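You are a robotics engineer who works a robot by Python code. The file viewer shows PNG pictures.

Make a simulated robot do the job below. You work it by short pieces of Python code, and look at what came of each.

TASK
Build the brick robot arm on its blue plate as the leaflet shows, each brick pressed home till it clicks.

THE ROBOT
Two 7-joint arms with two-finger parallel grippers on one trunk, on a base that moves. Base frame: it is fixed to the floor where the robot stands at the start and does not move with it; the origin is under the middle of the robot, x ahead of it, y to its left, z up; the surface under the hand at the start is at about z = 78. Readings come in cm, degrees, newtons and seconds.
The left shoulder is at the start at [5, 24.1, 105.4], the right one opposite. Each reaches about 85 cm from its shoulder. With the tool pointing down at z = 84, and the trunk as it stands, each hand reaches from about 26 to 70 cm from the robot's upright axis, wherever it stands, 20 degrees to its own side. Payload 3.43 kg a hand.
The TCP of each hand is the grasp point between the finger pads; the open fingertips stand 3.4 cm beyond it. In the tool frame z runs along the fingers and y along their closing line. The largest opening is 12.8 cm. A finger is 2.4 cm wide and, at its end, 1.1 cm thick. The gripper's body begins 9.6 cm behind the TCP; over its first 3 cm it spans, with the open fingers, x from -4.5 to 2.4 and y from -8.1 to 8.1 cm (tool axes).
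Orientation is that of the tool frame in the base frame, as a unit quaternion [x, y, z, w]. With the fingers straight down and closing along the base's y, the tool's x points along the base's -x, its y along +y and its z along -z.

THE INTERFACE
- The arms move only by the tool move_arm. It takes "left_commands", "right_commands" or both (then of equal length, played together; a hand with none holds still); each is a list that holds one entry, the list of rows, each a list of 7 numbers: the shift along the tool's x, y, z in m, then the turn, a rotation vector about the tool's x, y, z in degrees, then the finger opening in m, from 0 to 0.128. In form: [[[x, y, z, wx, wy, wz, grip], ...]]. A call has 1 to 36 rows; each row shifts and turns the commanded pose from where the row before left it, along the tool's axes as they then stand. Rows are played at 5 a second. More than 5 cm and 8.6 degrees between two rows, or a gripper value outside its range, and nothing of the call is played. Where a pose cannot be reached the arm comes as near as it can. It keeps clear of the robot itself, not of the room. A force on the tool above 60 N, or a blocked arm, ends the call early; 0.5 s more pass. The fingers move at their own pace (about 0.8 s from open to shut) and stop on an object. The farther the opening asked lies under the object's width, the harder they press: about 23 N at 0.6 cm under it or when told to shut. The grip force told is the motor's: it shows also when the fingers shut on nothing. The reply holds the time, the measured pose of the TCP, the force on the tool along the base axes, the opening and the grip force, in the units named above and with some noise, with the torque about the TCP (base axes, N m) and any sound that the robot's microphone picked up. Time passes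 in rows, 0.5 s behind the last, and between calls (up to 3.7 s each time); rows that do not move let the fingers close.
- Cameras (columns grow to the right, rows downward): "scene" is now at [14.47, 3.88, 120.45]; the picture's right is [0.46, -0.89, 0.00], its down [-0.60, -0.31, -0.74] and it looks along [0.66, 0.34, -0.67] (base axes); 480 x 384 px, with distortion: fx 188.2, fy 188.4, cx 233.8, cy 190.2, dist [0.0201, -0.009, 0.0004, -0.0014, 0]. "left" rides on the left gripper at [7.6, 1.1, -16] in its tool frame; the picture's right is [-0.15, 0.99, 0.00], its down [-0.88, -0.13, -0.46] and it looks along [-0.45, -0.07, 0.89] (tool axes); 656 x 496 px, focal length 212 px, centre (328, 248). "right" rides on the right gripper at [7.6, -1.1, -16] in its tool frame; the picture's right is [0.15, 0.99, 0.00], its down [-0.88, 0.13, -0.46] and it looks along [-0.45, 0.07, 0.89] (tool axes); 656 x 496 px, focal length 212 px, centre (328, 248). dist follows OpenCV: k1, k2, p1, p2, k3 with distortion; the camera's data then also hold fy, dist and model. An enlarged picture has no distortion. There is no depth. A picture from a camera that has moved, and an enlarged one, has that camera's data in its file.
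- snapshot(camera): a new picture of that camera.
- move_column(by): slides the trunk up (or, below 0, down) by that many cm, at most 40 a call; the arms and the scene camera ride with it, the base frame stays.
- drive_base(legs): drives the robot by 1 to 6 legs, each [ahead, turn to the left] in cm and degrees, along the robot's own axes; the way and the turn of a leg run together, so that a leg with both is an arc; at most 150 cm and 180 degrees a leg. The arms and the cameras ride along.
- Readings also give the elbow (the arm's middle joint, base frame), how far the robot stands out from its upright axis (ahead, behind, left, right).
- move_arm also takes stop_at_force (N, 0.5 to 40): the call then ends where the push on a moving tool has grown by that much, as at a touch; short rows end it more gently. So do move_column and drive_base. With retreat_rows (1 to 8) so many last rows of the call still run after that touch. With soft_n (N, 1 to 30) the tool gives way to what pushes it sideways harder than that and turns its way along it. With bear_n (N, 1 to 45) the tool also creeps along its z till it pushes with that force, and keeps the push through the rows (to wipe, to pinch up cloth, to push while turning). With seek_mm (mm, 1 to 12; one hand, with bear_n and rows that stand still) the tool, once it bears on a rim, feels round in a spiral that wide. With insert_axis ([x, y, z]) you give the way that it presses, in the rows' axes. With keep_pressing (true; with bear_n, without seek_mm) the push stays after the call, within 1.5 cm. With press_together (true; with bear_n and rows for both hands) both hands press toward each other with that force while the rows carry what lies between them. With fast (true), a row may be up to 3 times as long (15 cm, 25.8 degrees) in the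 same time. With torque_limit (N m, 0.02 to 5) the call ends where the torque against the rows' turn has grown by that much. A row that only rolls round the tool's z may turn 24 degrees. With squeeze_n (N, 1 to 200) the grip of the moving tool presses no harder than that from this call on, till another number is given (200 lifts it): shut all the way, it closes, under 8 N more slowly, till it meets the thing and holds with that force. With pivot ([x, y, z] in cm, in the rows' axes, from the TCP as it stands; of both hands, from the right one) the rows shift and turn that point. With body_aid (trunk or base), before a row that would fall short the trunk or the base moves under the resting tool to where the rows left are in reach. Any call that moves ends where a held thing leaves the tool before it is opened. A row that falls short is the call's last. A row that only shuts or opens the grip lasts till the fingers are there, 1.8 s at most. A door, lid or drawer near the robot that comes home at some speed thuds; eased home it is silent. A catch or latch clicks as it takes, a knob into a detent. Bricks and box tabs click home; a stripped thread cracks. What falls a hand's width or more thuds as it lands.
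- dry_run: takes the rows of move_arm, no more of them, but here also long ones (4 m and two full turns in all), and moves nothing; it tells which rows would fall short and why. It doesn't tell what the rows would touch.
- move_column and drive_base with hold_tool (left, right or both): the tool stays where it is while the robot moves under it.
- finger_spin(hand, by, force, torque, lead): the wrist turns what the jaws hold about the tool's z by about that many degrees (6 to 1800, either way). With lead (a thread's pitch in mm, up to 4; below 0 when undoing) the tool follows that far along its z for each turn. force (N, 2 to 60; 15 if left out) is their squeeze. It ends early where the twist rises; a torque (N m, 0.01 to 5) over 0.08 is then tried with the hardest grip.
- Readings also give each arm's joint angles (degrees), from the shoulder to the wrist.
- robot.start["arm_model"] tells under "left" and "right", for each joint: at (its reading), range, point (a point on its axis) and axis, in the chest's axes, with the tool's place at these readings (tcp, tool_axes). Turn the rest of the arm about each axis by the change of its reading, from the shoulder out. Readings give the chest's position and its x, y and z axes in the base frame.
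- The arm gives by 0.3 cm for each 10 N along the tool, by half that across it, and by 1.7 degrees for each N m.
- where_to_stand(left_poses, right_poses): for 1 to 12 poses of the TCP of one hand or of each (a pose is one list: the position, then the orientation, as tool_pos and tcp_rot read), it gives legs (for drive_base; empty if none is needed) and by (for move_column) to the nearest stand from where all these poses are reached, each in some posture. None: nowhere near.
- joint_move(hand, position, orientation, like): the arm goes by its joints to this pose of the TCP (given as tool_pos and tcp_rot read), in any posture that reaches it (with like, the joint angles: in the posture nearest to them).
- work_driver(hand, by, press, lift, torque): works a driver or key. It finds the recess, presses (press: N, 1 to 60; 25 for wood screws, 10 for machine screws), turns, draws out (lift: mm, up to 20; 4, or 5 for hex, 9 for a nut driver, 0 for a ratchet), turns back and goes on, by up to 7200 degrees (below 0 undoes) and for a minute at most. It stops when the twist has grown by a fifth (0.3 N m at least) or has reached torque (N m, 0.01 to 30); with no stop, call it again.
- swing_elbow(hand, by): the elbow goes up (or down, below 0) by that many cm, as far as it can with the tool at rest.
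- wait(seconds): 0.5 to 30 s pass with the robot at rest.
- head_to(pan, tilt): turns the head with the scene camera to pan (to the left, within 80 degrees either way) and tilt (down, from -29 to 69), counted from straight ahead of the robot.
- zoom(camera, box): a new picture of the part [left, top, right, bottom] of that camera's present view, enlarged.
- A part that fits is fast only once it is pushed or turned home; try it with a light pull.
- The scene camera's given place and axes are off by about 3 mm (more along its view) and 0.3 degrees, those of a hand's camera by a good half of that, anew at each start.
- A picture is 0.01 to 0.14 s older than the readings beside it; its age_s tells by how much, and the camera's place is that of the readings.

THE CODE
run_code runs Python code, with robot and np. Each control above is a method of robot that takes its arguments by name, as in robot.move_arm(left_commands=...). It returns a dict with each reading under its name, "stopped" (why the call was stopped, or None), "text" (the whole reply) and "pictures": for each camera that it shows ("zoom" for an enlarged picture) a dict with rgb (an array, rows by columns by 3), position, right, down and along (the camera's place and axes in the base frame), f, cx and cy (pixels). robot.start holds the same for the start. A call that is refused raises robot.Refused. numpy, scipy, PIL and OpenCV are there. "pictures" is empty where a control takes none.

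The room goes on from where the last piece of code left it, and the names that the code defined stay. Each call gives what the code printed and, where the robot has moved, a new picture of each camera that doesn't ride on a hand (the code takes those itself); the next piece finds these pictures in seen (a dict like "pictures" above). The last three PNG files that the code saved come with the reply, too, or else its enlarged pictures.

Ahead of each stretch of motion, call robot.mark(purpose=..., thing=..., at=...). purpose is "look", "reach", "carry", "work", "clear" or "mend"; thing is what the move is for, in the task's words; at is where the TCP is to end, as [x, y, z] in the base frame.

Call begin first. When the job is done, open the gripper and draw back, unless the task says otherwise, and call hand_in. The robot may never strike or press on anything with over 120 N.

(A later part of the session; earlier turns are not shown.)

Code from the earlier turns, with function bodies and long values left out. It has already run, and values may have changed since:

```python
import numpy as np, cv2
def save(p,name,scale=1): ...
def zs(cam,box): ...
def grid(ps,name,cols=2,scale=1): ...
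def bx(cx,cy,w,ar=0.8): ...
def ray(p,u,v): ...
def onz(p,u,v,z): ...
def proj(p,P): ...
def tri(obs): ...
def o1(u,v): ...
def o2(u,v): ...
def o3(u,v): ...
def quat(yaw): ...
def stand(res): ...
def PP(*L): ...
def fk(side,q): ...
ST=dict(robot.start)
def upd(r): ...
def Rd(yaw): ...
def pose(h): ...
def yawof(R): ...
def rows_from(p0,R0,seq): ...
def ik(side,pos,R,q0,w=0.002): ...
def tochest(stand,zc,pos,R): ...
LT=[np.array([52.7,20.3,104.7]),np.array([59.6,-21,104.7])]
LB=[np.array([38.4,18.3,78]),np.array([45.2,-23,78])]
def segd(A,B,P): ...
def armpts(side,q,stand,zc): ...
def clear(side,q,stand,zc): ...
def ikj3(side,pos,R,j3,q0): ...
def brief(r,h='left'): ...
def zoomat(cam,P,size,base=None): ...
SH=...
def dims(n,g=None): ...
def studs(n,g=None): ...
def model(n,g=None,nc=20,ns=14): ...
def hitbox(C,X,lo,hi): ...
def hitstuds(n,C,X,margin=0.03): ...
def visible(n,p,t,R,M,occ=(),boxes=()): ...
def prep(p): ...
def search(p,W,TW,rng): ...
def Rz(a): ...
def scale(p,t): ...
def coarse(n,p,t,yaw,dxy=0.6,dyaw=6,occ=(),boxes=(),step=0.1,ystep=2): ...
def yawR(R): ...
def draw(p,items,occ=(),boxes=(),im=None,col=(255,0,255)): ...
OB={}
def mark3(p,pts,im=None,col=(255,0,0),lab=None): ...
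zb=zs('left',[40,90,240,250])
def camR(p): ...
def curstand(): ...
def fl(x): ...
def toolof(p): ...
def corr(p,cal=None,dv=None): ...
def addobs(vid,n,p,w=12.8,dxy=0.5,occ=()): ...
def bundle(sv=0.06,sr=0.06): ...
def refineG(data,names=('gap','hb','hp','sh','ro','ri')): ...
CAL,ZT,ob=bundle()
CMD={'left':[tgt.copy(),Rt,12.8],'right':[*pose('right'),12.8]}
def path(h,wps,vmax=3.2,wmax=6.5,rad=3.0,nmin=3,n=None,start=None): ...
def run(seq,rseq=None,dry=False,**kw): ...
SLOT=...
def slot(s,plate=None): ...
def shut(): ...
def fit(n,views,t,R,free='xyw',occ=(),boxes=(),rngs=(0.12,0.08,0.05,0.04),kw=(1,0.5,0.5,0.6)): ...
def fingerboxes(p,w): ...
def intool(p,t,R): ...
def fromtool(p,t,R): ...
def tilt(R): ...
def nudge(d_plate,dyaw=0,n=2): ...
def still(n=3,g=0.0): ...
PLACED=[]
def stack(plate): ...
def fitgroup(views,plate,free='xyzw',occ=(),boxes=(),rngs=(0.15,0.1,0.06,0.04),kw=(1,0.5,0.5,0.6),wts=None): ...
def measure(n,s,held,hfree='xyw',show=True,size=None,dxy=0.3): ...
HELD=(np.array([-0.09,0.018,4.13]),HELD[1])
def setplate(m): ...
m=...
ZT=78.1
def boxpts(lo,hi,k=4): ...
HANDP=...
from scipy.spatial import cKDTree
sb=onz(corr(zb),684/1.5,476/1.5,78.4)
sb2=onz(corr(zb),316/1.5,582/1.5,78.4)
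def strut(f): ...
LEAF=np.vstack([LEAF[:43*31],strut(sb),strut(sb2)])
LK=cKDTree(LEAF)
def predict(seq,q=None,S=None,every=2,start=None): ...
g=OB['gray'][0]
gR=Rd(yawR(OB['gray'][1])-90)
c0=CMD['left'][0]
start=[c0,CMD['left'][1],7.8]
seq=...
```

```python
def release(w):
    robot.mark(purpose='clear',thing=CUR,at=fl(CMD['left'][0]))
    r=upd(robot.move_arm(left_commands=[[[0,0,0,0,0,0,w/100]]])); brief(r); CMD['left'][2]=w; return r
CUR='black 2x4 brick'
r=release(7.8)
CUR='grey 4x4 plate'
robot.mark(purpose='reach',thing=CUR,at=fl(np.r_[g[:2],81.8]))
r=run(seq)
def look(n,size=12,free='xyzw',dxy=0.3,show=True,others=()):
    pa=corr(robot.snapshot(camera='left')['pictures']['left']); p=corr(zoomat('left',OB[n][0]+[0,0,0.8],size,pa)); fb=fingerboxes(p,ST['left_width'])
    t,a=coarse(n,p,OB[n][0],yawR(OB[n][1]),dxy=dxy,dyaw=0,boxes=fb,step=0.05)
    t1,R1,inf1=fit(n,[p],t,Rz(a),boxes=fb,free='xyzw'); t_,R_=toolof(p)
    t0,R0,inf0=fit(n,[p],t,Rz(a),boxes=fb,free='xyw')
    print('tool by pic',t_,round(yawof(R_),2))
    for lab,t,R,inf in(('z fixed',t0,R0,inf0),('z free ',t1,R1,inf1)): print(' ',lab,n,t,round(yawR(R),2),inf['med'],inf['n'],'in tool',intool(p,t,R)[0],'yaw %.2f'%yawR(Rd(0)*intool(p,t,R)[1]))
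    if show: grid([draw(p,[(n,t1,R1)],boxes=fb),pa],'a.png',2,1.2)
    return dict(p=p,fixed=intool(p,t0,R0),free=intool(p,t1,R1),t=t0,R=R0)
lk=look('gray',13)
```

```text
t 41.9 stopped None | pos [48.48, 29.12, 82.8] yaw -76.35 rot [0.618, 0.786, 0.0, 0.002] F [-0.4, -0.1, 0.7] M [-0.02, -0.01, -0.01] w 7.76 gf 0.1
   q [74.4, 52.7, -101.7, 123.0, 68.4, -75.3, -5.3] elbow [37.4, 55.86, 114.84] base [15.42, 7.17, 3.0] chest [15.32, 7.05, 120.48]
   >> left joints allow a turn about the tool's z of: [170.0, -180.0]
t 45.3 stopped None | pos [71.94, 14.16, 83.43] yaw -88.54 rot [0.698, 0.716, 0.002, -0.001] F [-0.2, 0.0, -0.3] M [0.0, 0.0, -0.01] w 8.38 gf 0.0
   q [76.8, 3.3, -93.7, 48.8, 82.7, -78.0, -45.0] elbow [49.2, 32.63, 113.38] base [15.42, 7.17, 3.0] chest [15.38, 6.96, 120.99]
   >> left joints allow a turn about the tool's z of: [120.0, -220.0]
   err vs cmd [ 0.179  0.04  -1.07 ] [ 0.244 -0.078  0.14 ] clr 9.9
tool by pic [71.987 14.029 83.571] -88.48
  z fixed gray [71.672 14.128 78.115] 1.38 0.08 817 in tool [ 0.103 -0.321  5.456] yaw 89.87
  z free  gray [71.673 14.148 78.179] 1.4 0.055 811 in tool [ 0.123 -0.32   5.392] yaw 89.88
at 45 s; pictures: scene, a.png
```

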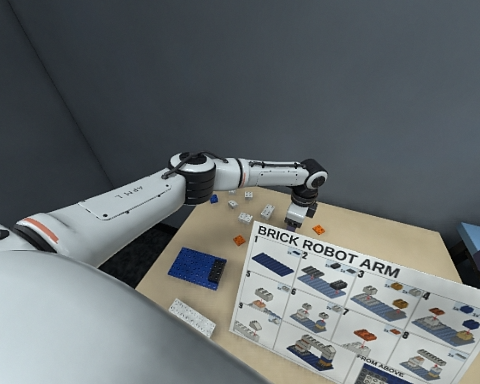

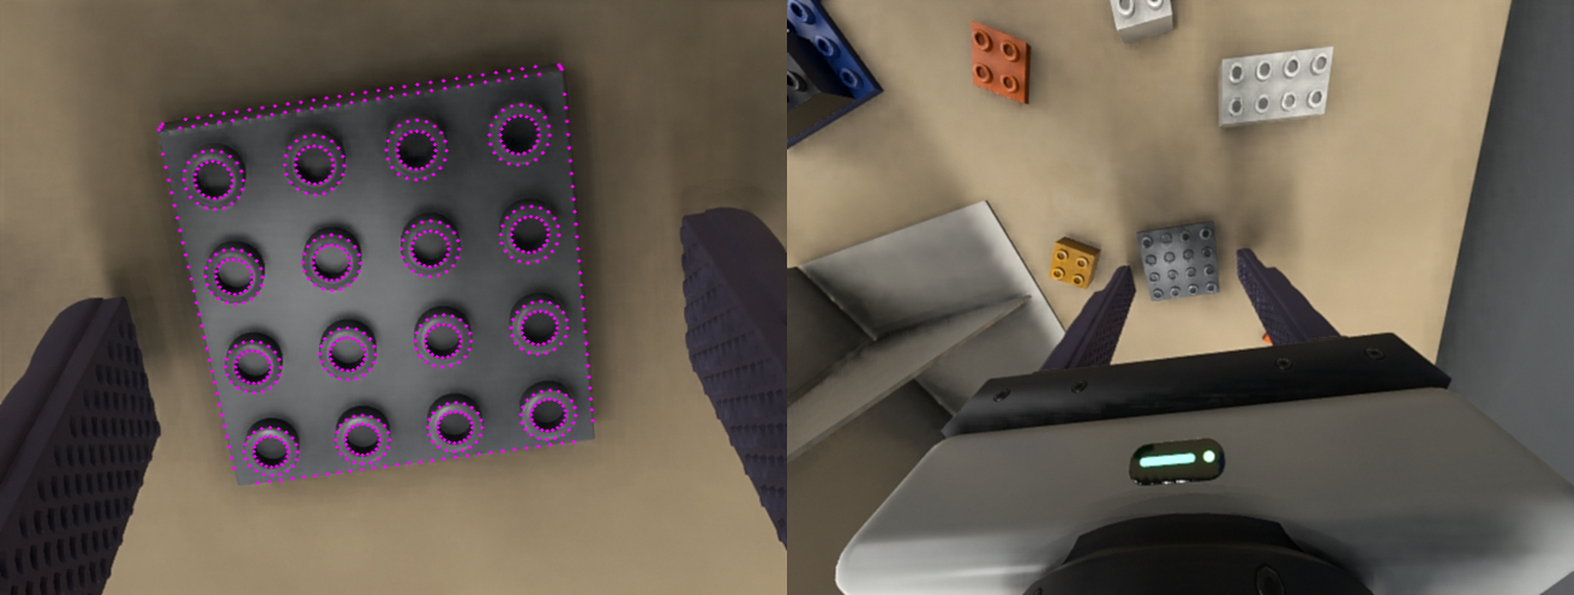

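```python
CMD['left']=[np.array([71.96,14.12,83.47]),gR,8.4]
c0=CMD['left'][0].copy(); dl=gR.apply([0.11,-0.32,0])
seq=[(c0+dl*s+[0,0,-z],gR,7.8) for s,z in((0.3,0.4),(0.7,0.85),(1,1.25),(1,1.5))]+[(c0+dl+[0,0,-1.5-0.08*i],gR,7.8) for i in range(1,13)]
r=run(seq,stop_at_force=3)
lk=look('gray',11)
```

```text
t 48.7 stopped stopped in row 15 (left hand): the force on the tool changed by as much as was asked; the commanded pose now lies on the row's line, as far along as the tool got | pos [71.46, 14.23, 81.35] yaw -88.62 rot [0.699, 0.716, 0.002, -0.001] F [-0.8, -1.2, 1.1] M [-0.03, 0.01, -0.01] w 7.76 gf 0.0
   q [74.6, 3.1, -94.0, 48.0, 81.4, -76.3, -45.1] elbow [48.72, 32.7, 112.8] base [15.42, 7.17, 3.0] chest [15.37, 6.96, 120.99]
   >> left joints allow a turn about the tool's z of: [120.0, -220.0] | stopped in row 15 (left hand): the force on the tool changed by as much as was asked; the commanded pose now lies on the row's line, as far along as the tool got
   err vs cmd [-0.178  0.007  0.34 ] [ 0.244 -0.078  0.058] clr 8.7
tool by pic [71.567 14.084 81.335] -88.62
  z fixed gray [71.706 14.224 78.115] 1.29 0.068 823 in tool [0.132 0.136 3.22 ] yaw 89.91
  z free  gray [71.706 14.184 78.017] 1.28 0.055 824 in tool [0.092 0.135 3.318] yaw 89.91
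at 49 s; pictures: scene, a.png
```

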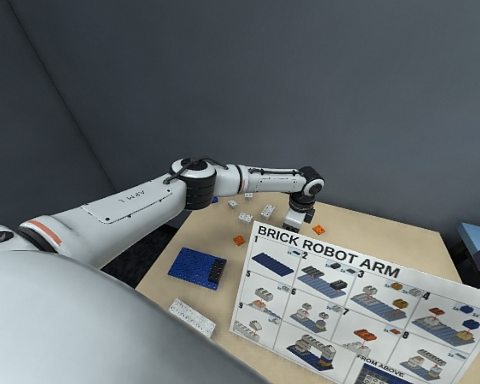

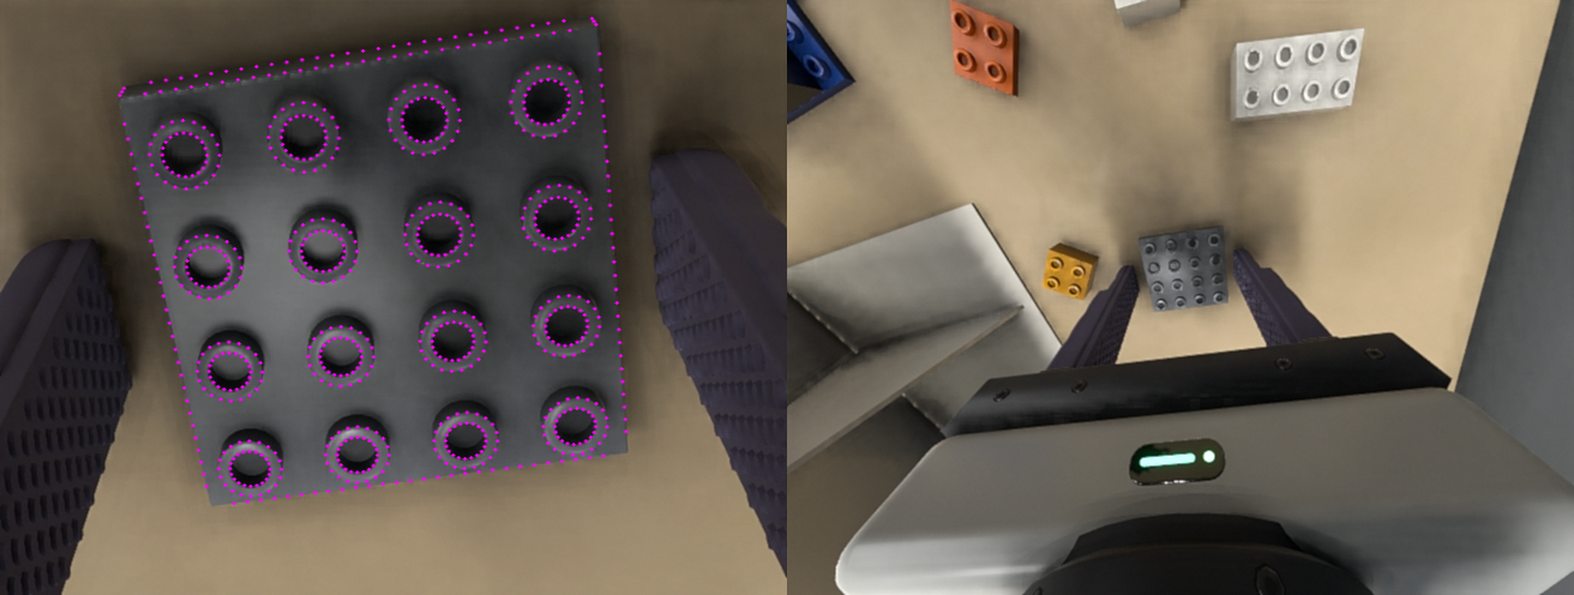

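```python
CAL=CAL+np.array([-0.031,-0.004,0.08,0,0,0]); ZT=78.0
for n in OB: OB[n][0][2]=ZT+0.015
OB['gray']=(np.array([71.7,14.18,ZT+0.015]),Rz(1.3))
CMD['left']=[np.r_[seq[-1][0][:2],81.33],gR,7.8]
c0=CMD['left'][0].copy(); dl=gR.apply([0.08,0.07,0])
r=run([(c0+[0,0,0.22],gR,7.8),(c0+dl+[0,0,0.38],gR,7.8)])
lk=look('gray',11,show=False)
```

```text
t 49.3 stopped None | pos [71.48, 14.25, 81.86] yaw -88.54 rot [0.698, 0.716, 0.003, 0.0] F [0.5, -0.3, 0.4] M [0.01, -0.01, -0.06] w 7.76 gf 0.1
   q [75.0, 3.5, -93.9, 48.6, 81.4, -76.6, -45.0] elbow [48.97, 32.92, 112.64] base [15.42, 7.17, 3.0] chest [15.38, 6.97, 120.99]
   >> left joints allow a turn about the tool's z of: [120.0, -220.0]
   err vs cmd [-0.226 -0.054  0.15 ] [ 0.246 -0.24   0.14 ] clr 9.0
tool by pic [71.574 14.323 81.823] -88.53
  z fixed gray [71.621 14.156 78.015] 1.3 0.065 830 in tool [-0.174  0.029  3.808] yaw 89.84
  z free  gray [71.622 14.178 78.072] 1.31 0.051 827 in tool [-0.153  0.03   3.751] yaw 89.84
at 49 s; pictures: scene, 219_zoom.png
```

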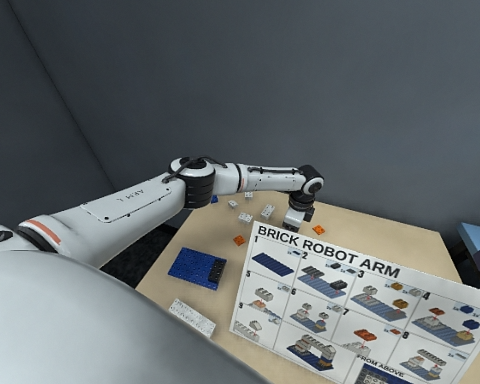

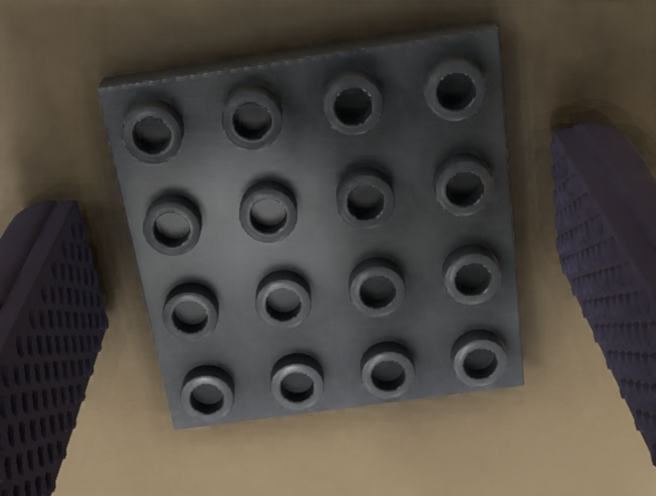

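```python
r=run(shut())
lk=look('gray',11,show=False); HELD=lk['free']
def hover_for(s,held,above):
    ts,Rs=slot(s); R=Rd(yawR(OB['plate'][1])); return ts+[0,0,above]-R.apply(held[0]),R
hv,hR=hover_for('gray',HELD,0.8); c0=CMD['left'][0].copy()
seq=path('left',[(c0+[0,0.3,5.5],gR,0),([63,30,88],Rd(-82),0),(hv+[0.8,0,4],hR,0),(hv,hR,0)],vmax=2.8,rad=4); print(len(seq)); predict(seq)
if ST['left_width']>6.0:
    robot.mark(purpose='carry',thing=CUR,at=fl(hv))
    r=run(seq)
    m=measure('gray','gray',HELD,hfree='xyzw',size=12)
```

```text
t 50.5 stopped None | pos [71.54, 14.26, 81.83] yaw -88.54 rot [0.698, 0.716, 0.002, 0.001] F [1.3, -0.1, -0.4] M [0.04, -0.02, 0.01] w 6.28 gf 23.3
   q [75.0, 3.6, -93.8, 48.7, 81.4, -76.6, -45.0] elbow [48.97, 32.92, 112.64] base [15.42, 7.17, 3.0] chest [15.38, 6.96, 120.99]
   >> left joints allow a turn about the tool's z of: [120.0, -220.0]
   err vs cmd [-0.166 -0.044  0.12 ] [ 0.084 -0.242  0.14 ] clr 9.0
tool by pic [71.576 14.3   81.875] -88.56
  z fixed gray [71.611 14.129 78.015] 1.37 0.07 788 in tool [-0.178  0.017  3.86 ] yaw 89.92
  z free  gray [71.612 14.16  78.094] 1.41 0.044 789 in tool [-0.147  0.019  3.781] yaw 89.97
19
  min clearance upper-arm axis 15.6, forearm axis 9.4, hand surface 6.9 end q [  71.   74. -100.  126.   69.  -71.  -24.] elbow [ 27.  61. 117.]
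t 54.7 stopped None | pos [45.39, 40.01, 83.33] yaw -76.03 rot [0.616, 0.788, 0.0, 0.0] F [0.1, 0.5, -0.9] M [0.02, 0.0, 0.04] w 6.28 gf 23.1
   q [71.1, 74.7, -99.4, 126.6, 68.7, -71.3, -23.3] elbow [26.77, 61.03, 117.14] base [15.42, 7.17, 3.0] chest [15.31, 7.17, 120.74]
   >> left joints allow a turn about the tool's z of: [150.0, -190.0]
   err vs cmd [-0.314  0.07   0.094] [0.    0.    0.209] clr 20.5
held in tool [-0.129  0.021  3.738] yaw 89.94 tilt [-0.087  0.199] 0.045 794
plate [47.071 35.264 78.015] -76.39 0.079 1481 | slot-held [ 0.021  0.359 -0.84 ] dyaw -0.19
at 55 s; pictures: scene, a.png
```

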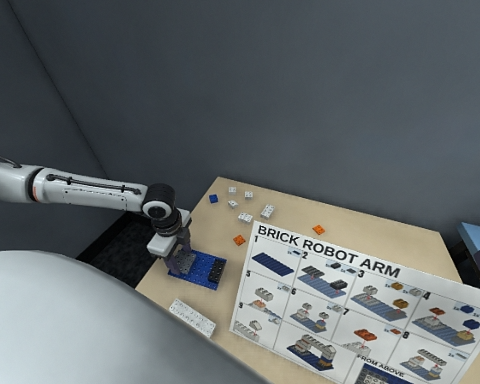

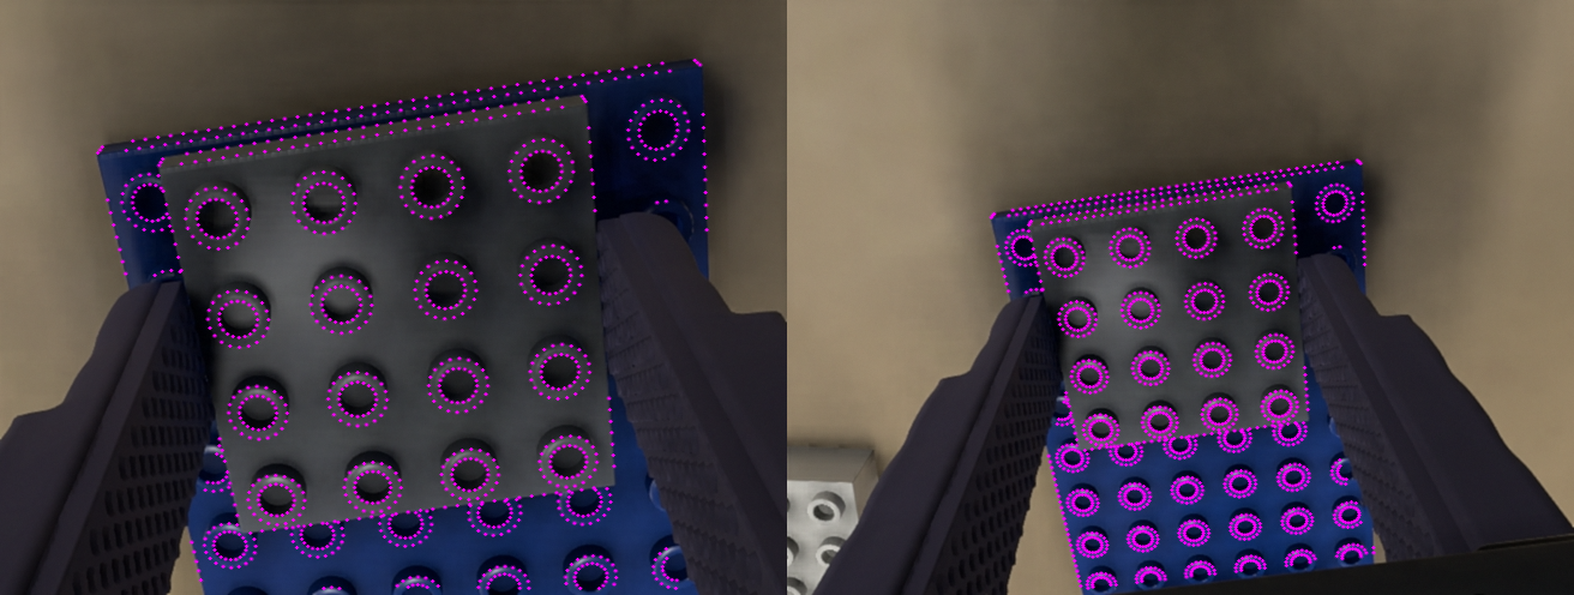

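```python
def rebase(m=None):
    p=np.array(ST['left_tool_pos'],float)
    if m is not None: p=(p+toolof(m['p1'] if 'p1' in m else m['p'])[0])/2
    CMD['left'][0]=p
def align(n,s,m,hfree='xyzw',tol=0.06,ytol=0.5,above=0.62,size=None,maxit=3,bias=(0,0)):
    for it in range(maxit):
        d=m['d'].copy(); d[:2]-=bias
        if np.hypot(*d[:2])<tol and abs(m['dyaw'])<ytol and -d[2]<1.0: break
        setplate(m); rebase(m)
        dyaw=m['dyaw'] if abs(m['dyaw'])>0.3 else 0
        hw=CMD['left'][1].apply(m['held'][0]); piv=OB['plate'][1].inv().apply(hw-Rz(dyaw).apply(hw))
        nudge([d[0]+piv[0],d[1]+piv[1],d[2]+above if abs(d[2]+above)>0.08 else 0],dyaw,n=3 if np.linalg.norm(d+[0,0,above])>0.5 else 2)
        m=measure(n,s,m['held'],hfree=hfree,size=size)
    setplate(m); return m
m=align('gray','gray',m,size=12,ytol=0.4)
```

```text
t 55.5 stopped None | pos [45.9, 40.1, 83.1] yaw -76.03 rot [0.616, 0.788, 0.0, 0.0] F [-0.6, 0.1, 0.8] M [0.01, 0.01, -0.01] w 6.28 gf 22.9
   q [71.0, 74.3, -99.3, 125.5, 68.9, -71.1, -23.9] elbow [27.13, 61.2, 116.95] base [15.42, 7.17, 3.0] chest [15.31, 7.18, 120.74]
   >> left joints allow a turn about the tool's z of: [150.0, -190.0]
   err vs cmd [0.082 0.038 0.038] [0.    0.    0.209] clr 20.7
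held in tool [-0.136  0.02   3.754] yaw 89.95 tilt [-0.087  0.199] 0.05 791
plate [47.07  35.258 77.987] -76.4 0.087 1506 | slot-held [ 0.048 -0.039 -0.634] dyaw -0.20
t 55.9 stopped None | pos [45.81, 40.06, 83.15] yaw -76.03 rot [0.616, 0.788, 0.001, 0.0] F [0.7, 0.4, -0.2] M [0.01, -0.04, 0.02] w 6.28 gf 23.6
   q [71.0, 74.1, -99.2, 125.6, 69.0, -71.3, -23.7] elbow [27.13, 61.2, 116.95] base [15.42, 7.17, 3.0] chest [15.32, 7.17, 120.74]
   >> left joints allow a turn about the tool's z of: [150.0, -190.0]
   err vs cmd [-0.068  0.012  0.093] [ 0.09  -0.071  0.209] clr 20.5
held in tool [-0.131  0.022  3.742] yaw 89.94 tilt [-0.087  0.199] 0.047 787
plate [47.087 35.289 77.96 ] -76.36 0.085 1505 | slot-held [-0.031 -0.073 -0.712] dyaw -0.20
t 56.5 stopped None | pos [45.86, 39.91, 82.91] yaw -76.03 rot [0.616, 0.788, 0.001, 0.0] F [0.1, 0.4, 0.6] M [-0.03, 0.02, -0.01] w 6.28 gf 23.1
   q [70.8, 74.0, -99.3, 125.6, 68.7, -71.1, -23.5] elbow [27.42, 61.01, 116.77] base [15.42, 7.17, 3.0] chest [15.32, 7.17, 120.74]
   >> left joints allow a turn about the tool's z of: [150.0, -190.0]
   err vs cmd [ 0.043 -0.16  -0.101] [ 0.09  -0.071  0.209] clr 20.5
held in tool [-0.133  0.021  3.745] yaw 89.96 tilt [-0.087  0.199] 0.048 786
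plate [47.005 35.274 78.043] -76.29 0.08 1515 | slot-held [-0.077 -0.02  -0.568] dyaw -0.21
at 57 s; pictures: scene, a.png
```

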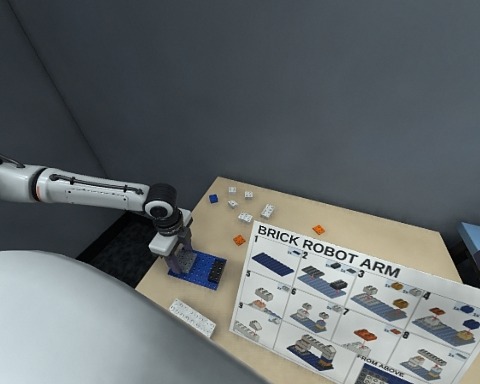

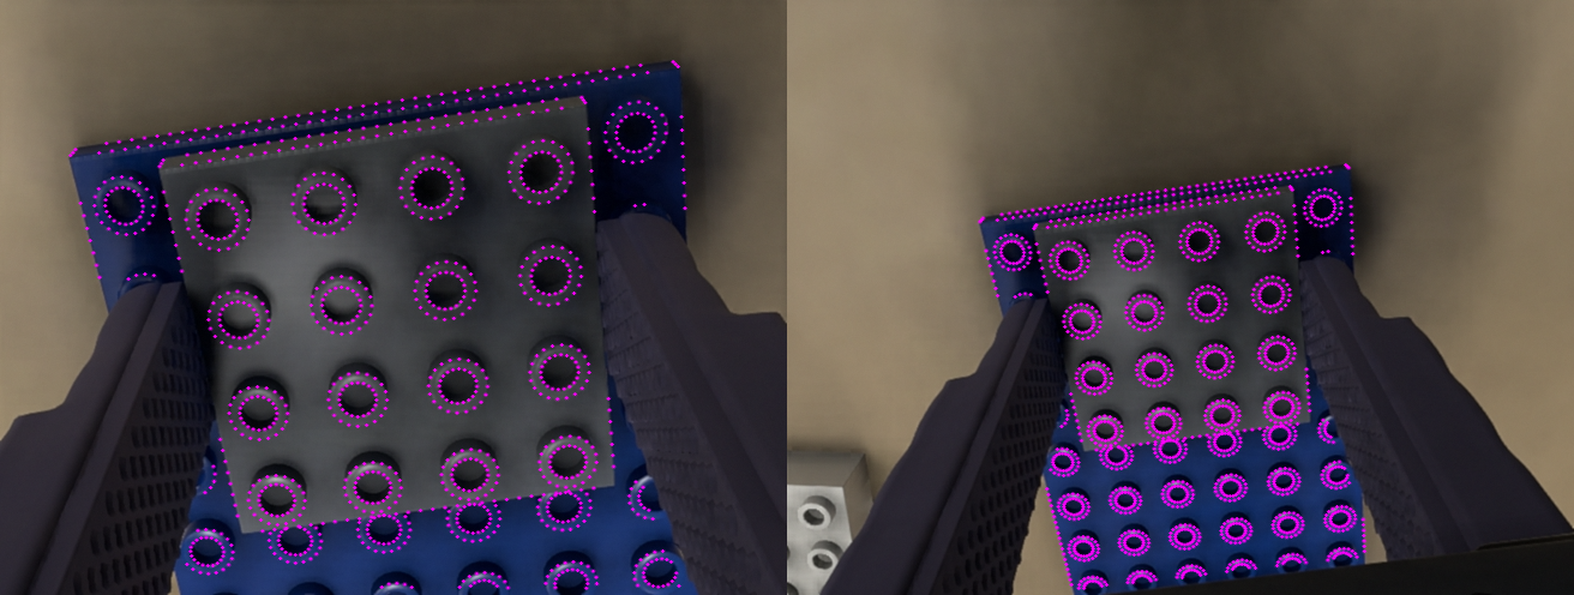

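```python
def press(s,held,F=25,n=8):
    robot.mark(purpose='work',thing=CUR,at=fl(slot(s)[0]+[0,0,held[0][2]]))
    r=upd(robot.move_arm(left_commands=still(n),bear_n=F)); brief(r); print('   mean force',r.get('left_mean force')); return r
r=press('gray',m['held'],30,9)
m=measure('gray','gray',m['held'],hfree='xyzuvw',size=12)
```

```text
t 58.5 stopped None | pos [45.89, 39.87, 82.66] yaw -76.19 rot [0.617, 0.787, 0.001, 0.001] F [-4.2, 1.5, 29.8] M [0.06, 0.21, -0.02] w 6.28 gf 23.0
   q [70.2, 73.6, -99.2, 125.0, 68.3, -70.7, -23.6] elbow [27.38, 60.95, 116.7] base [15.42, 7.17, 3.0] chest [15.2, 6.92, 120.74]
   >> left joints allow a turn about the tool's z of: [150.0, -190.0]
   mean force [-3.53, 1.63, 24.27]
held in tool [-0.107  0.02   3.541] yaw 90.06 tilt [-0.079  0.029] 0.048 787
plate [47.014 35.286 78.064] -76.47 0.074 1436 | slot-held [-0.095 -0.01  -0.47 ] dyaw -0.24
at 59 s; pictures: scene, a.png
```

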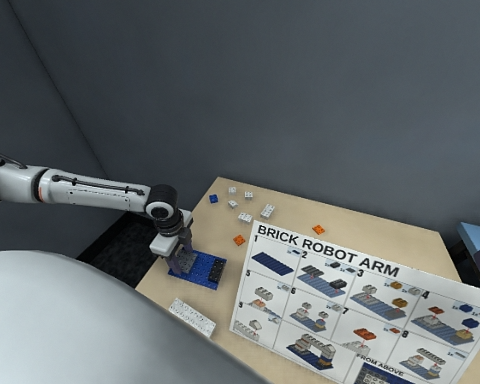

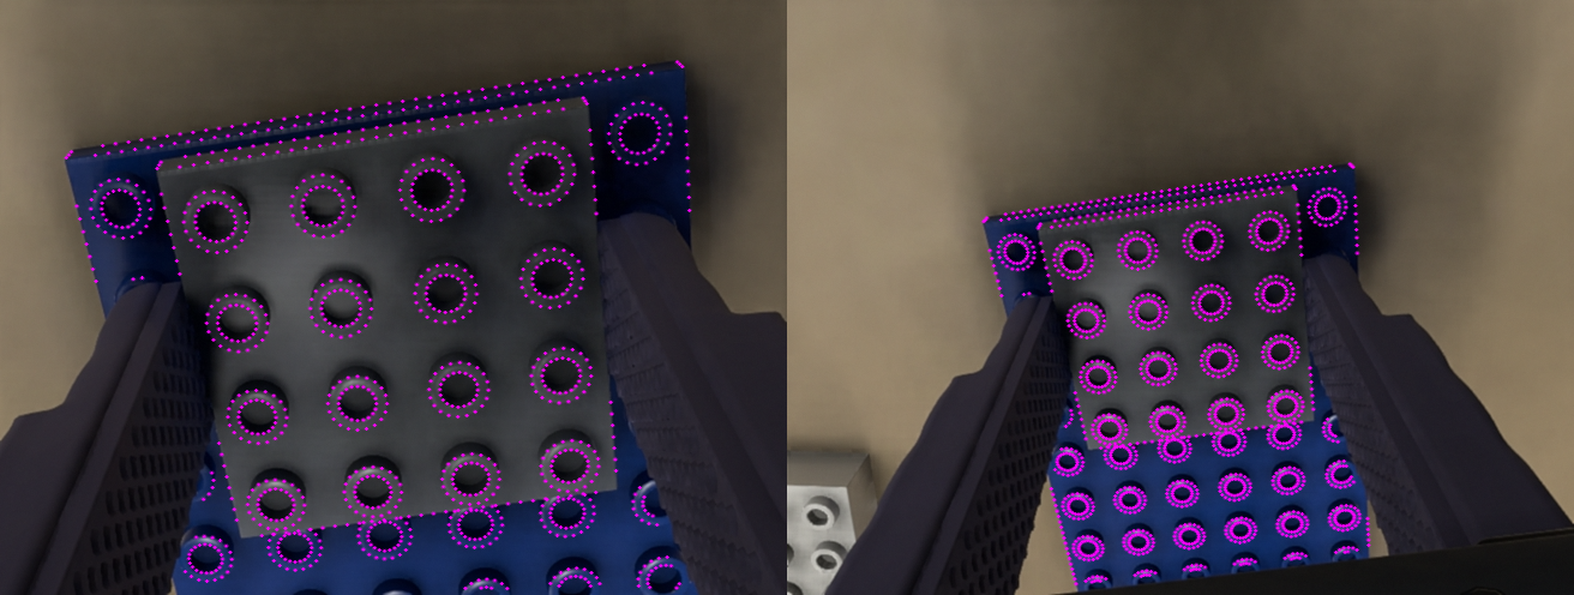

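```python
setplate(m); rebase(m); gray_now=fromtool(m['p1'],*m['held'])
r=release(7.4)
c0=CMD['left'][0].copy(); R0=CMD['left'][1]
robot.mark(purpose='work',thing=CUR,at=fl(slot('gray')[0]+[0,0,4.5]))
dl=R0.apply([-0.1,0,0])
r=run([(c0+[0,0,1.5],R0,7.4),(c0+[0,0,2.4],R0,7.4),(c0+dl+[0,0,2.7],R0,7.4)])
def check(n,s,guess,size=12,free='xyzw'):
    pa=corr(robot.snapshot(camera='left')['pictures']['left'])
    return measure(n,s,intool(pa,*guess),hfree=free,size=size)
m=check('gray','gray',gray_now)
```

```text
t 60.2 stopped None | pos [46.03, 39.97, 82.73] yaw -76.19 rot [0.617, 0.787, 0.0, 0.001] F [-0.4, -0.2, 0.5] M [-0.03, 0.01, 0.01] w 7.38 gf 0.0
   q [70.2, 73.7, -99.0, 125.1, 68.5, -70.9, -23.6] elbow [27.38, 60.95, 116.7] base [15.42, 7.17, 3.0] chest [15.29, 7.15, 120.68]
   >> left joints allow a turn about the tool's z of: [150.0, -190.0]
t 61.2 stopped None | pos [45.93, 39.9, 84.03] yaw -76.19 rot [0.617, 0.787, 0.0, 0.001] F [-1.0, -0.6, -0.1] M [0.01, -0.03, -0.02] w 7.38 gf 0.0
   q [71.5, 74.7, -97.7, 126.7, 70.2, -72.9, -23.8] elbow [26.99, 61.35, 117.29] base [15.42, 7.17, 3.0] chest [15.29, 7.15, 120.68]
   >> left joints allow a turn about the tool's z of: [150.0, -190.0]
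   err vs cmd [ 0.024  0.085 -1.357] [-0.071 -0.09   0.048] clr 20.4
held in tool [-0.095 -0.056  5.109] yaw 90.12 tilt [ 0.069 -0.009] 0.109 536
plate [47.137 35.341 78.043] -76.38 0.081 2039 | slot-held [-0.101  0.049 -0.413] dyaw -0.41
at 61 s; pictures: scene, a.png
```

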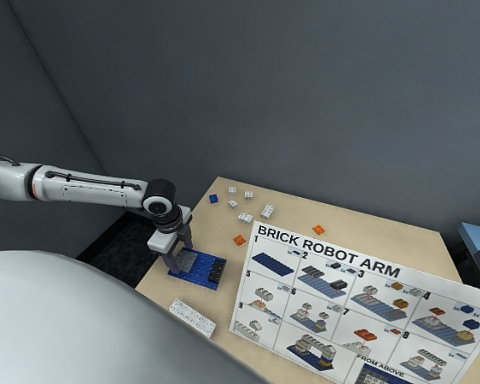

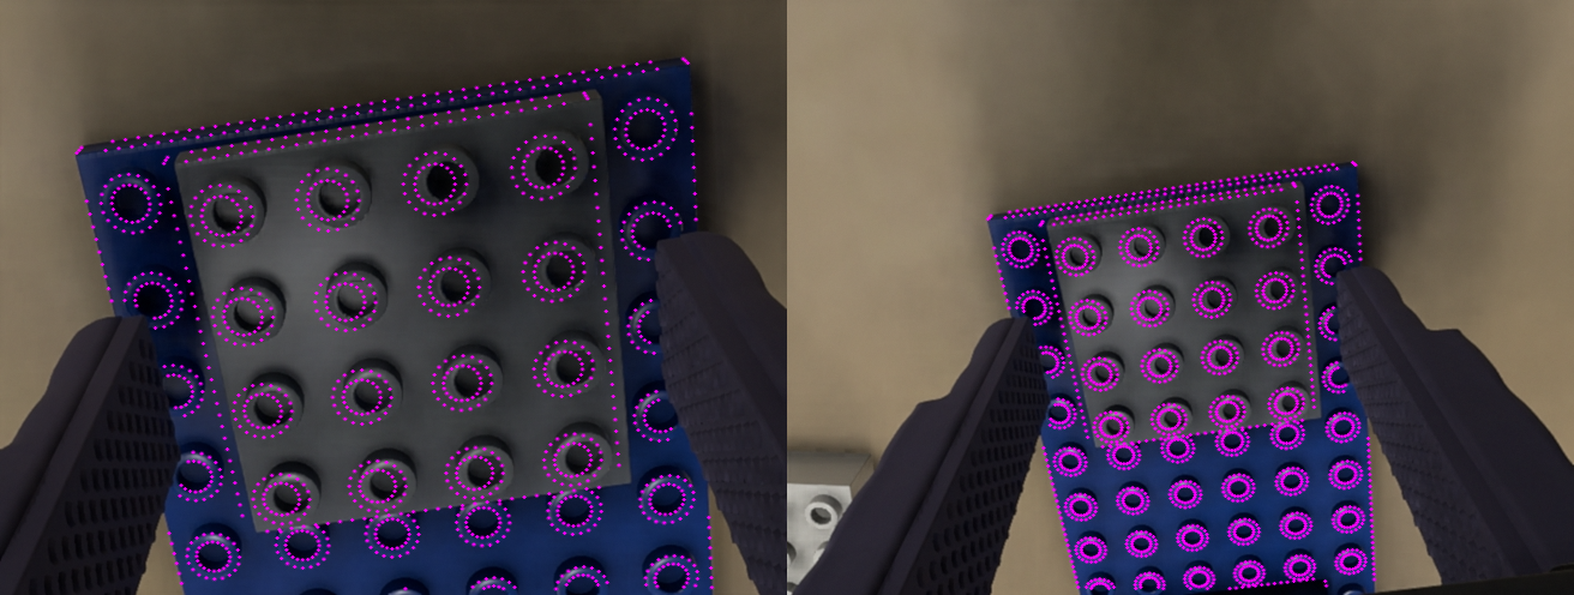

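```python
def refit(n,s,m,dxy=0.4,free='xyzw'):
    p1,p2=m['p1'],m['p2']; fb=fingerboxes(p1,ST['left_width']); t,R=fromtool(p1,*m['held'])
    t,a=coarse(n,p1,t,yawR(R),dxy=dxy,dyaw=2,boxes=fb,step=0.04,ystep=0.5)
    tb,Rb,inf=fit(n,[p1],t,Rz(a),boxes=fb,free=free); occ=[(n,tb,Rb)]; print('part',tb,yawR(Rb),tilt(Rb),inf['med'],inf['n'],'in tool',intool(p1,tb,Rb)[0])
    t,R,inf=fitgroup([p1,p2],m['plate'],occ=occ,boxes=fb); s_,sR=slot(s,(t,R)); d=R.inv().apply(s_-tb); sym=360 if n=='slope' else 90 if SH[n][0]==SH[n][1] else 180
    dy=(yawR(sR*Rb.inv())+sym/2)%sym-sym/2; print('plate',t,round(yawR(R),2),inf['med'],inf['n'],'| slot-part',d,'dyaw %.2f'%dy)
    al=stack((t,R))+occ; grid([draw(p,al,occ=al,boxes=fb) for p in(p1,p2)],'a.png',2,1.2)
    return dict(d=d,dyaw=dy,plate=(t,R),held=intool(p1,tb,Rb),p1=p1,p2=p2)
m=refit('gray','gray',m)
```

```text
part [46.151 39.967 79.142] 13.946852173613927 [0. 0.] 0.051 818 in tool [-0.067  0.124  5.062]
plate [47.137 35.341 78.043] -76.38 0.081 2039 | slot-part [-0.072 -0.13  -0.459] dyaw -0.33
at 61 s; pictures: a.png
```

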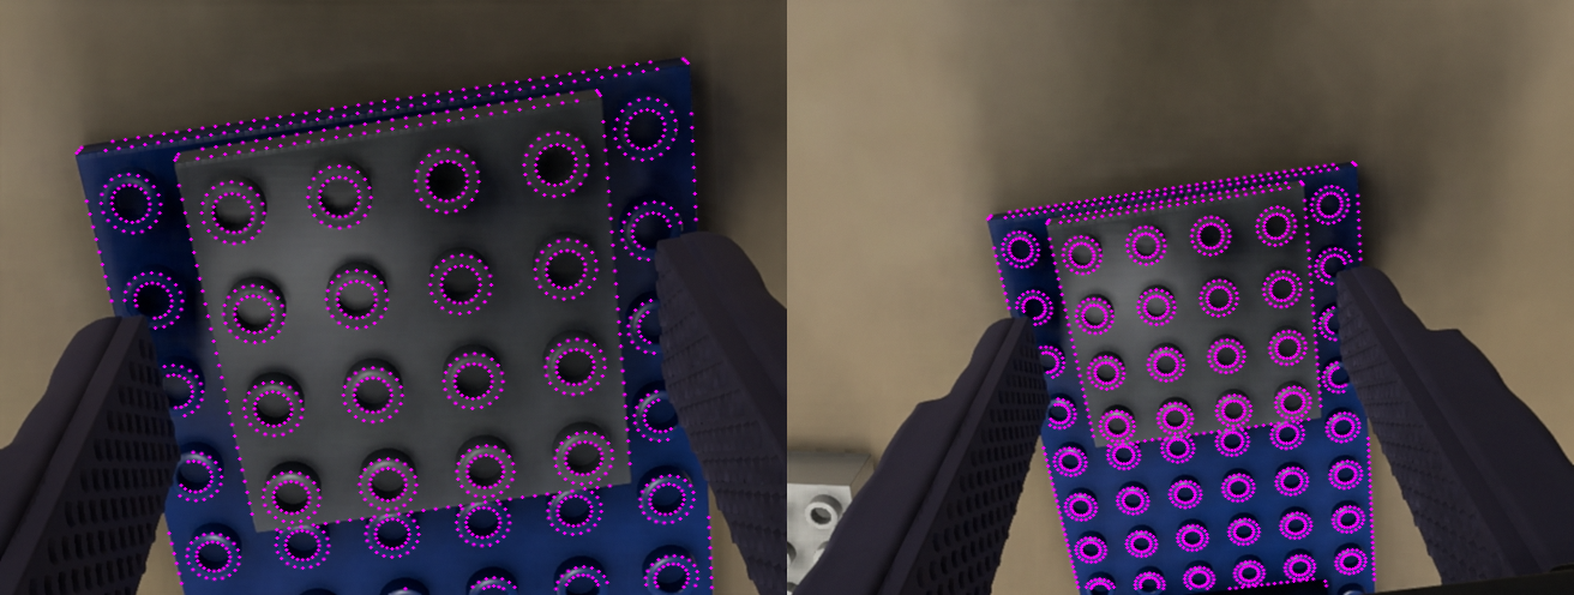

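```python
setplate(m); rebase(m); gray_now=fromtool(m['p1'],*m['held'])
r=run(shut())
r=upd(robot.move_arm(left_commands=still(11),bear_n=42)); brief(r); print(r.get('left_mean force'))
m=check('gray','gray',gray_now); m=refit('gray','gray',m)
```

```text
t 62.4 stopped None | pos [45.93, 39.9, 84.05] yaw -76.19 rot [0.617, 0.787, 0.0, 0.001] F [-0.3, -0.1, 0.8] M [0.01, 0.0, -0.02] w 0.01 gf 17.4
   q [71.6, 74.7, -97.7, 126.7, 70.2, -72.9, -23.8] elbow [26.99, 61.35, 117.29] base [15.42, 7.17, 3.0] chest [15.29, 7.15, 120.68]
   >> left joints allow a turn about the tool's z of: [150.0, -190.0]
   err vs cmd [-0.04  -0.052 -0.067] [-0.071 -0.09   0.048] clr 20.4
t 64.8 stopped None | pos [45.91, 39.84, 83.47] yaw -76.03 rot [0.616, 0.788, 0.002, -0.001] F [-8.0, 5.0, 43.1] M [0.02, 0.33, 0.02] w 0.01 gf 17.7
   q [70.3, 74.0, -97.7, 125.6, 69.3, -72.1, -23.9] elbow [27.29, 61.24, 116.99] base [15.42, 7.17, 3.0] chest [15.13, 6.98, 120.69]
   >> left joints allow a turn about the tool's z of: [150.0, -190.0]
[-4.89, 3.92, 32.36]
held in tool [0.042 0.138 4.435] yaw 89.94 tilt [-0.233  0.092] 0.112 448
plate [47.059 35.247 77.99 ] -76.41 0.07 1575 | slot-held [ 0.051 -0.139 -0.422] dyaw -0.21
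part [46.083 39.865 79.077] 13.867401945814263 [0. 0.] 0.063 499 in tool [-0.09   0.134  4.41 ]
plate [47.059 35.247 77.99 ] -76.41 0.069 1568 | slot-part [-0.081 -0.136 -0.447] dyaw -0.28
at 65 s; pictures: scene, a.png
```

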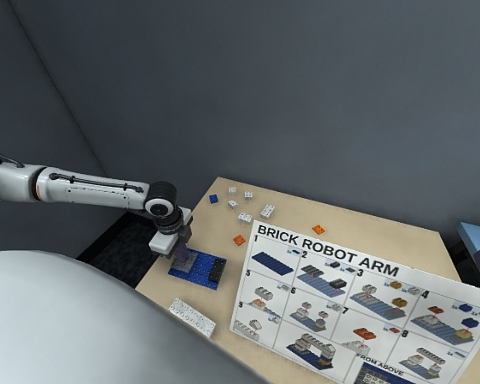

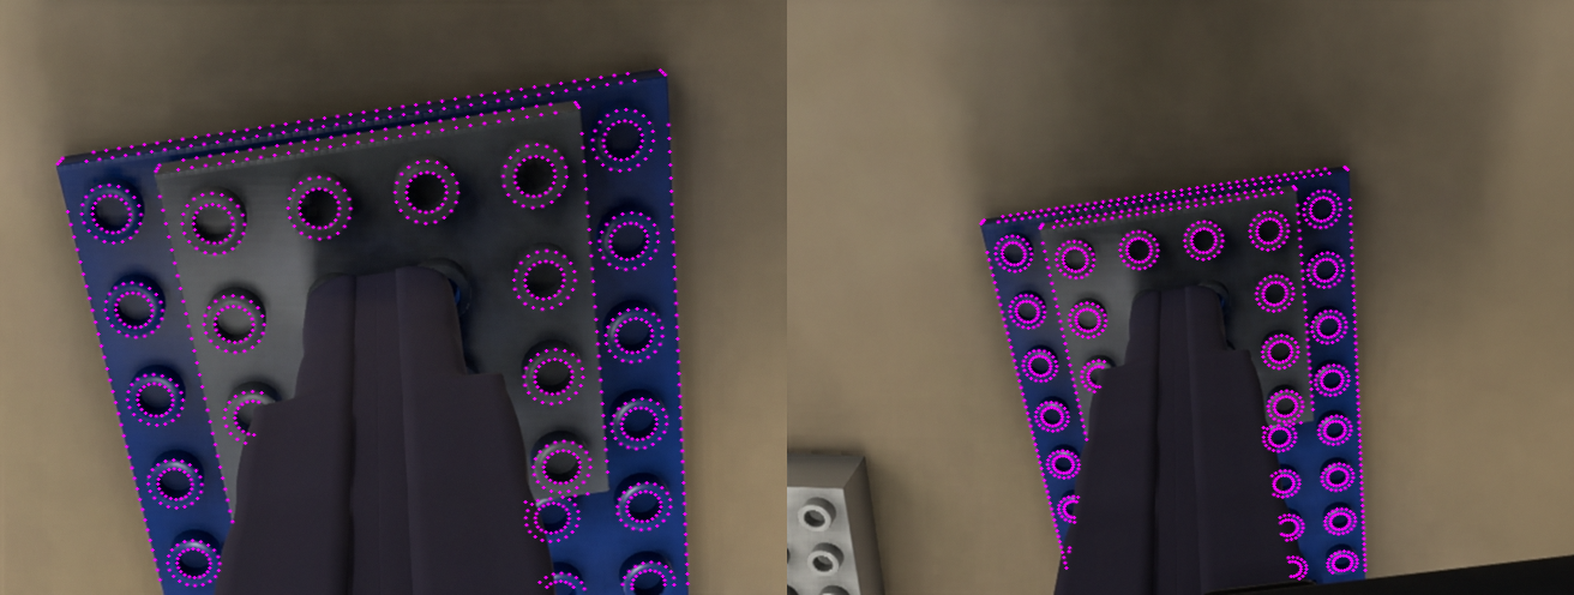

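```python
setplate(m); rebase(m); gray_now=fromtool(m['p1'],*m['held'])
c0=CMD['left'][0].copy(); R0=CMD['left'][1]
robot.mark(purpose='mend',thing=CUR,at=fl(c0+[0,0,-0.65]))
CMD['left'][0]=c0-[0,0,1.85]
dl=R0.apply([0,0.05,0])
r=run([(c0+[0,0,0.2],R0,0),(c0+[0,0,0.6],R0,0),(c0+dl+[0,0,0.7],R0,7.4),(c0+dl+[0,0,0.7],R0,7.4)])
m=check('gray','gray',gray_now); m=refit('gray','gray',m)
```

```text
t 66.1 stopped None | pos [45.89, 39.98, 84.44] yaw -76.03 rot [0.616, 0.788, -0.001, -0.002] F [0.2, 0.2, -0.1] M [0.02, -0.02, -0.04] w 7.37 gf 0.0
   q [71.2, 74.7, -96.6, 126.6, 70.9, -73.7, -24.2] elbow [26.72, 61.31, 117.19] base [15.42, 7.17, 3.0] chest [15.26, 7.14, 120.64]
   >> left joints allow a turn about the tool's z of: [150.0, -190.0]
   err vs cmd [-0.078  0.097  0.261] [0.051 0.251 0.209] clr 20.4
held in tool [-0.085  0.018  5.355] yaw 90.15 tilt [-0.046 -0.358] 0.053 824
plate [47.076 35.191 78.036] -76.38 0.076 2002 | slot-held [-0.054 -0.067 -0.461] dyaw -0.40
part [46.024 39.819 79.137] 14.020330230842257 [0. 0.] 0.053 825 in tool [-0.085  0.018  5.355]
plate [47.076 35.191 78.036] -76.38 0.076 2002 | slot-part [-0.054 -0.067 -0.461] dyaw -0.40
at 66 s; pictures: scene, a.png
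```

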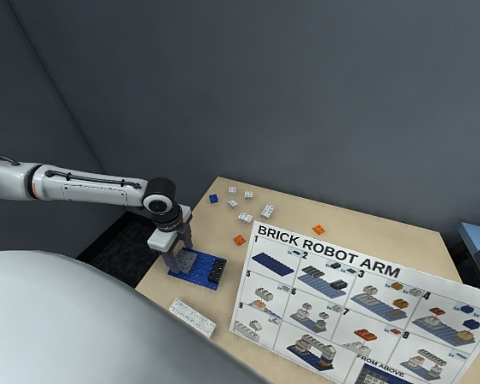

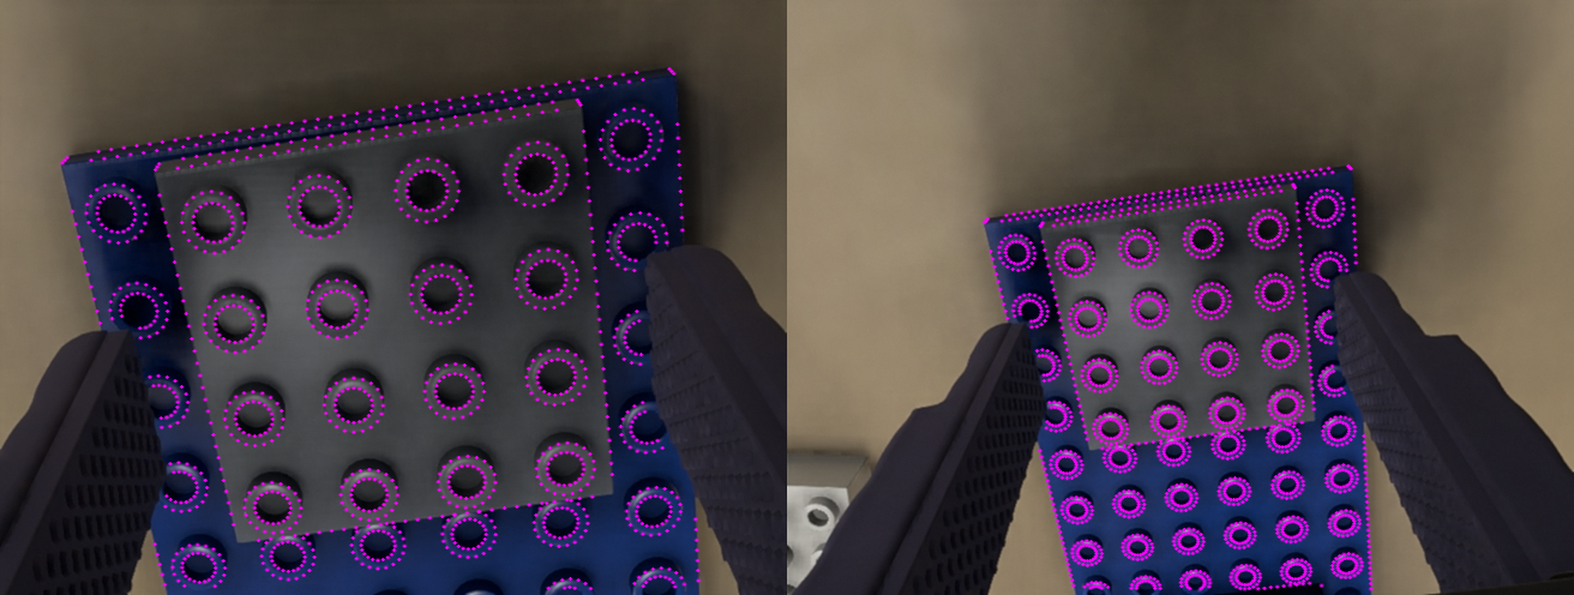

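```python
def measure(n,s,held,hfree='xyzw',show=True,size=None,dxy=0.3,hxy=0.2,quiet=False):
    pa=corr(robot.snapshot(camera='left')['pictures']['left']); w=ST['left_width']
    th,Rh=fromtool(pa,*held)
    p1=corr(zoomat('left',th+[0,0,0.6]+OB['plate'][1].apply([-0.4,0,0]),size or 11,pa)); p2=corr(zoomat('left',OB['plate'][0]+OB['plate'][1].apply([-1 if SLOT[s][0]>1 else -4,0,0]),20,pa)); fb=fingerboxes(p1,w)
    if hxy: th,a=coarse(n,p1,th,yawR(Rh),dxy=hxy,dyaw=0,boxes=fb,step=0.04)
    tb,Rb,inf=fit(n,[p1],th,Rh,boxes=fb,free=hfree,rngs=(0.1,0.06,0.04,0.04)); hl=intool(p1,tb,Rb)
    print('part in tool',hl[0],'yaw %.2f'%yawR(Rd(0)*hl[1]),'tilt',tilt(Rd(0)*hl[1]),inf['med'],inf['n'])
    occ=[(n,tb,Rb)]
    t,a=coarse('plate',p2,OB['plate'][0],yawR(OB['plate'][1]),dxy=dxy,dyaw=1.5,occ=occ+stack(OB['plate'])[1:],boxes=fb,step=0.05,ystep=0.5)
    t,R,inf=fitgroup([p1,p2],(t,Rz(a)),occ=occ,boxes=fb); s_,sR=slot(s,(t,R)); d=R.inv().apply(s_-tb); sym=360 if n=='slope' else 90 if SH[n][0]==SH[n][1] else 180
    dy=(yawR(sR*Rb.inv())+sym/2)%sym-sym/2; t_,R_=toolof(p1); tip=R.inv().apply(t_+R_.apply([0,0,3.7])-t)
    print('plate',t,round(yawR(R),2),inf['med'],inf['n'],'tip in plate',tip,'| slot-part',d,'dyaw %.2f'%dy)
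    if show:
        al=stack((t,R))+occ; grid([draw(p,al,occ=al,boxes=fb) for p in(p1,p2)],'a.png',2,1.2)
    return dict(d=d,dyaw=dy,plate=(t,R),held=hl,p1=p1,p2=p2,tip=tip)
LOG=[]
def step(n,s,m,d,dyaw=0,moving=True,nrows=None,**kw):
    setplate(m); rebase(m); q0=np.array(ST['left_joint angles'])
    nudge(d,dyaw,n=nrows or (2 if np.linalg.norm(d)<0.5 else 3))
    held=m['held'] if moving else (m['held'][0]-Rd(0).inv().apply(d),m['held'][1])
    m2=measure(n,s,held,**kw)
    if 'tip' in m: print('   commanded',np.array(d),'achieved',m2['tip']-m['tip'],'dq',np.array(ST['left_joint angles'])-q0); LOG.append((np.array(d),m2['tip']-m['tip'],q0,np.array(ST['left_joint angles'])))
    return m2
m=measure('gray','gray',m['held'],size=12)
m=step('gray','gray',m,[0,0,-0.85],-0.3,moving=False,size=12)
m=step('gray','gray',m,[0,0,-(m['held'][0][2]-3.78)],0,moving=False,size=12)
```

```text
part in tool [-0.082  0.018  5.351] yaw 90.15 tilt [-0.046 -0.358] 0.048 825
plate [47.076 35.192 78.041] -76.37 0.076 2070 tip in plate [-4.828  0.06   2.75 ] | slot-part [-0.053 -0.068 -0.459] dyaw -0.40
t 67.0 stopped None | pos [45.84, 39.84, 83.7] yaw -76.60 rot [0.62, 0.785, -0.001, -0.003] F [-0.4, 0.0, -0.2] M [-0.01, 0.01, 0.02] w 7.37 gf 0.0
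   q [70.1, 74.2, -97.1, 125.9, 69.7, -72.6, -24.4] elbow [27.16, 61.09, 116.94] base [15.42, 7.17, 3.0] chest [15.26, 7.14, 120.64]
   >> left joints allow a turn about the tool's z of: [150.0, -190.0]
   err vs cmd [-0.115 -0.101  0.084] [ 0.123  0.341 -0.064] clr 20.4
part in tool [-0.05   0.059  4.498] yaw 90.64 tilt [-0.046 -0.359] 0.048 830
plate [47.01  35.21  78.124] -76.41 0.081 2038 tip in plate [-4.801  0.011  1.899] | slot-part [-0.05  -0.065 -0.461] dyaw -0.40
   commanded [ 0.    0.   -0.85] achieved [ 0.027 -0.049 -0.851] dq [-1.1 -0.5 -0.5 -0.7 -1.2  1.1 -0.2]
t 67.9 stopped None | pos [45.94, 39.89, 83.06] yaw -76.68 rot [0.62, 0.784, 0.0, -0.002] F [1.0, -1.2, 0.3] M [-0.01, 0.0, -0.02] w 7.37 gf 0.1
   q [69.3, 73.8, -97.5, 125.3, 68.8, -71.7, -24.3] elbow [27.24, 61.15, 116.73] base [15.42, 7.17, 3.0] chest [15.26, 7.13, 120.64]
   >> left joints allow a turn about the tool's z of: [150.0, -200.0]
   err vs cmd [0.064 0.029 0.067] [ 0.142  0.18  -0.135] clr 20.4
part in tool [-0.059  0.038  3.793] yaw 90.70 tilt [-0.046 -0.359] 0.052 828
plate [47.208 35.084 77.947] -76.36 0.075 1832 tip in plate [-4.81   0.032  1.208] | slot-part [-0.049 -0.069 -0.474] dyaw -0.40
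   commanded [ 0.     0.    -0.718] achieved [-0.009  0.021 -0.692] dq [-0.8 -0.4 -0.4 -0.6 -0.9  0.9  0.1]
at 68 s; pictures: scene, a.png
```

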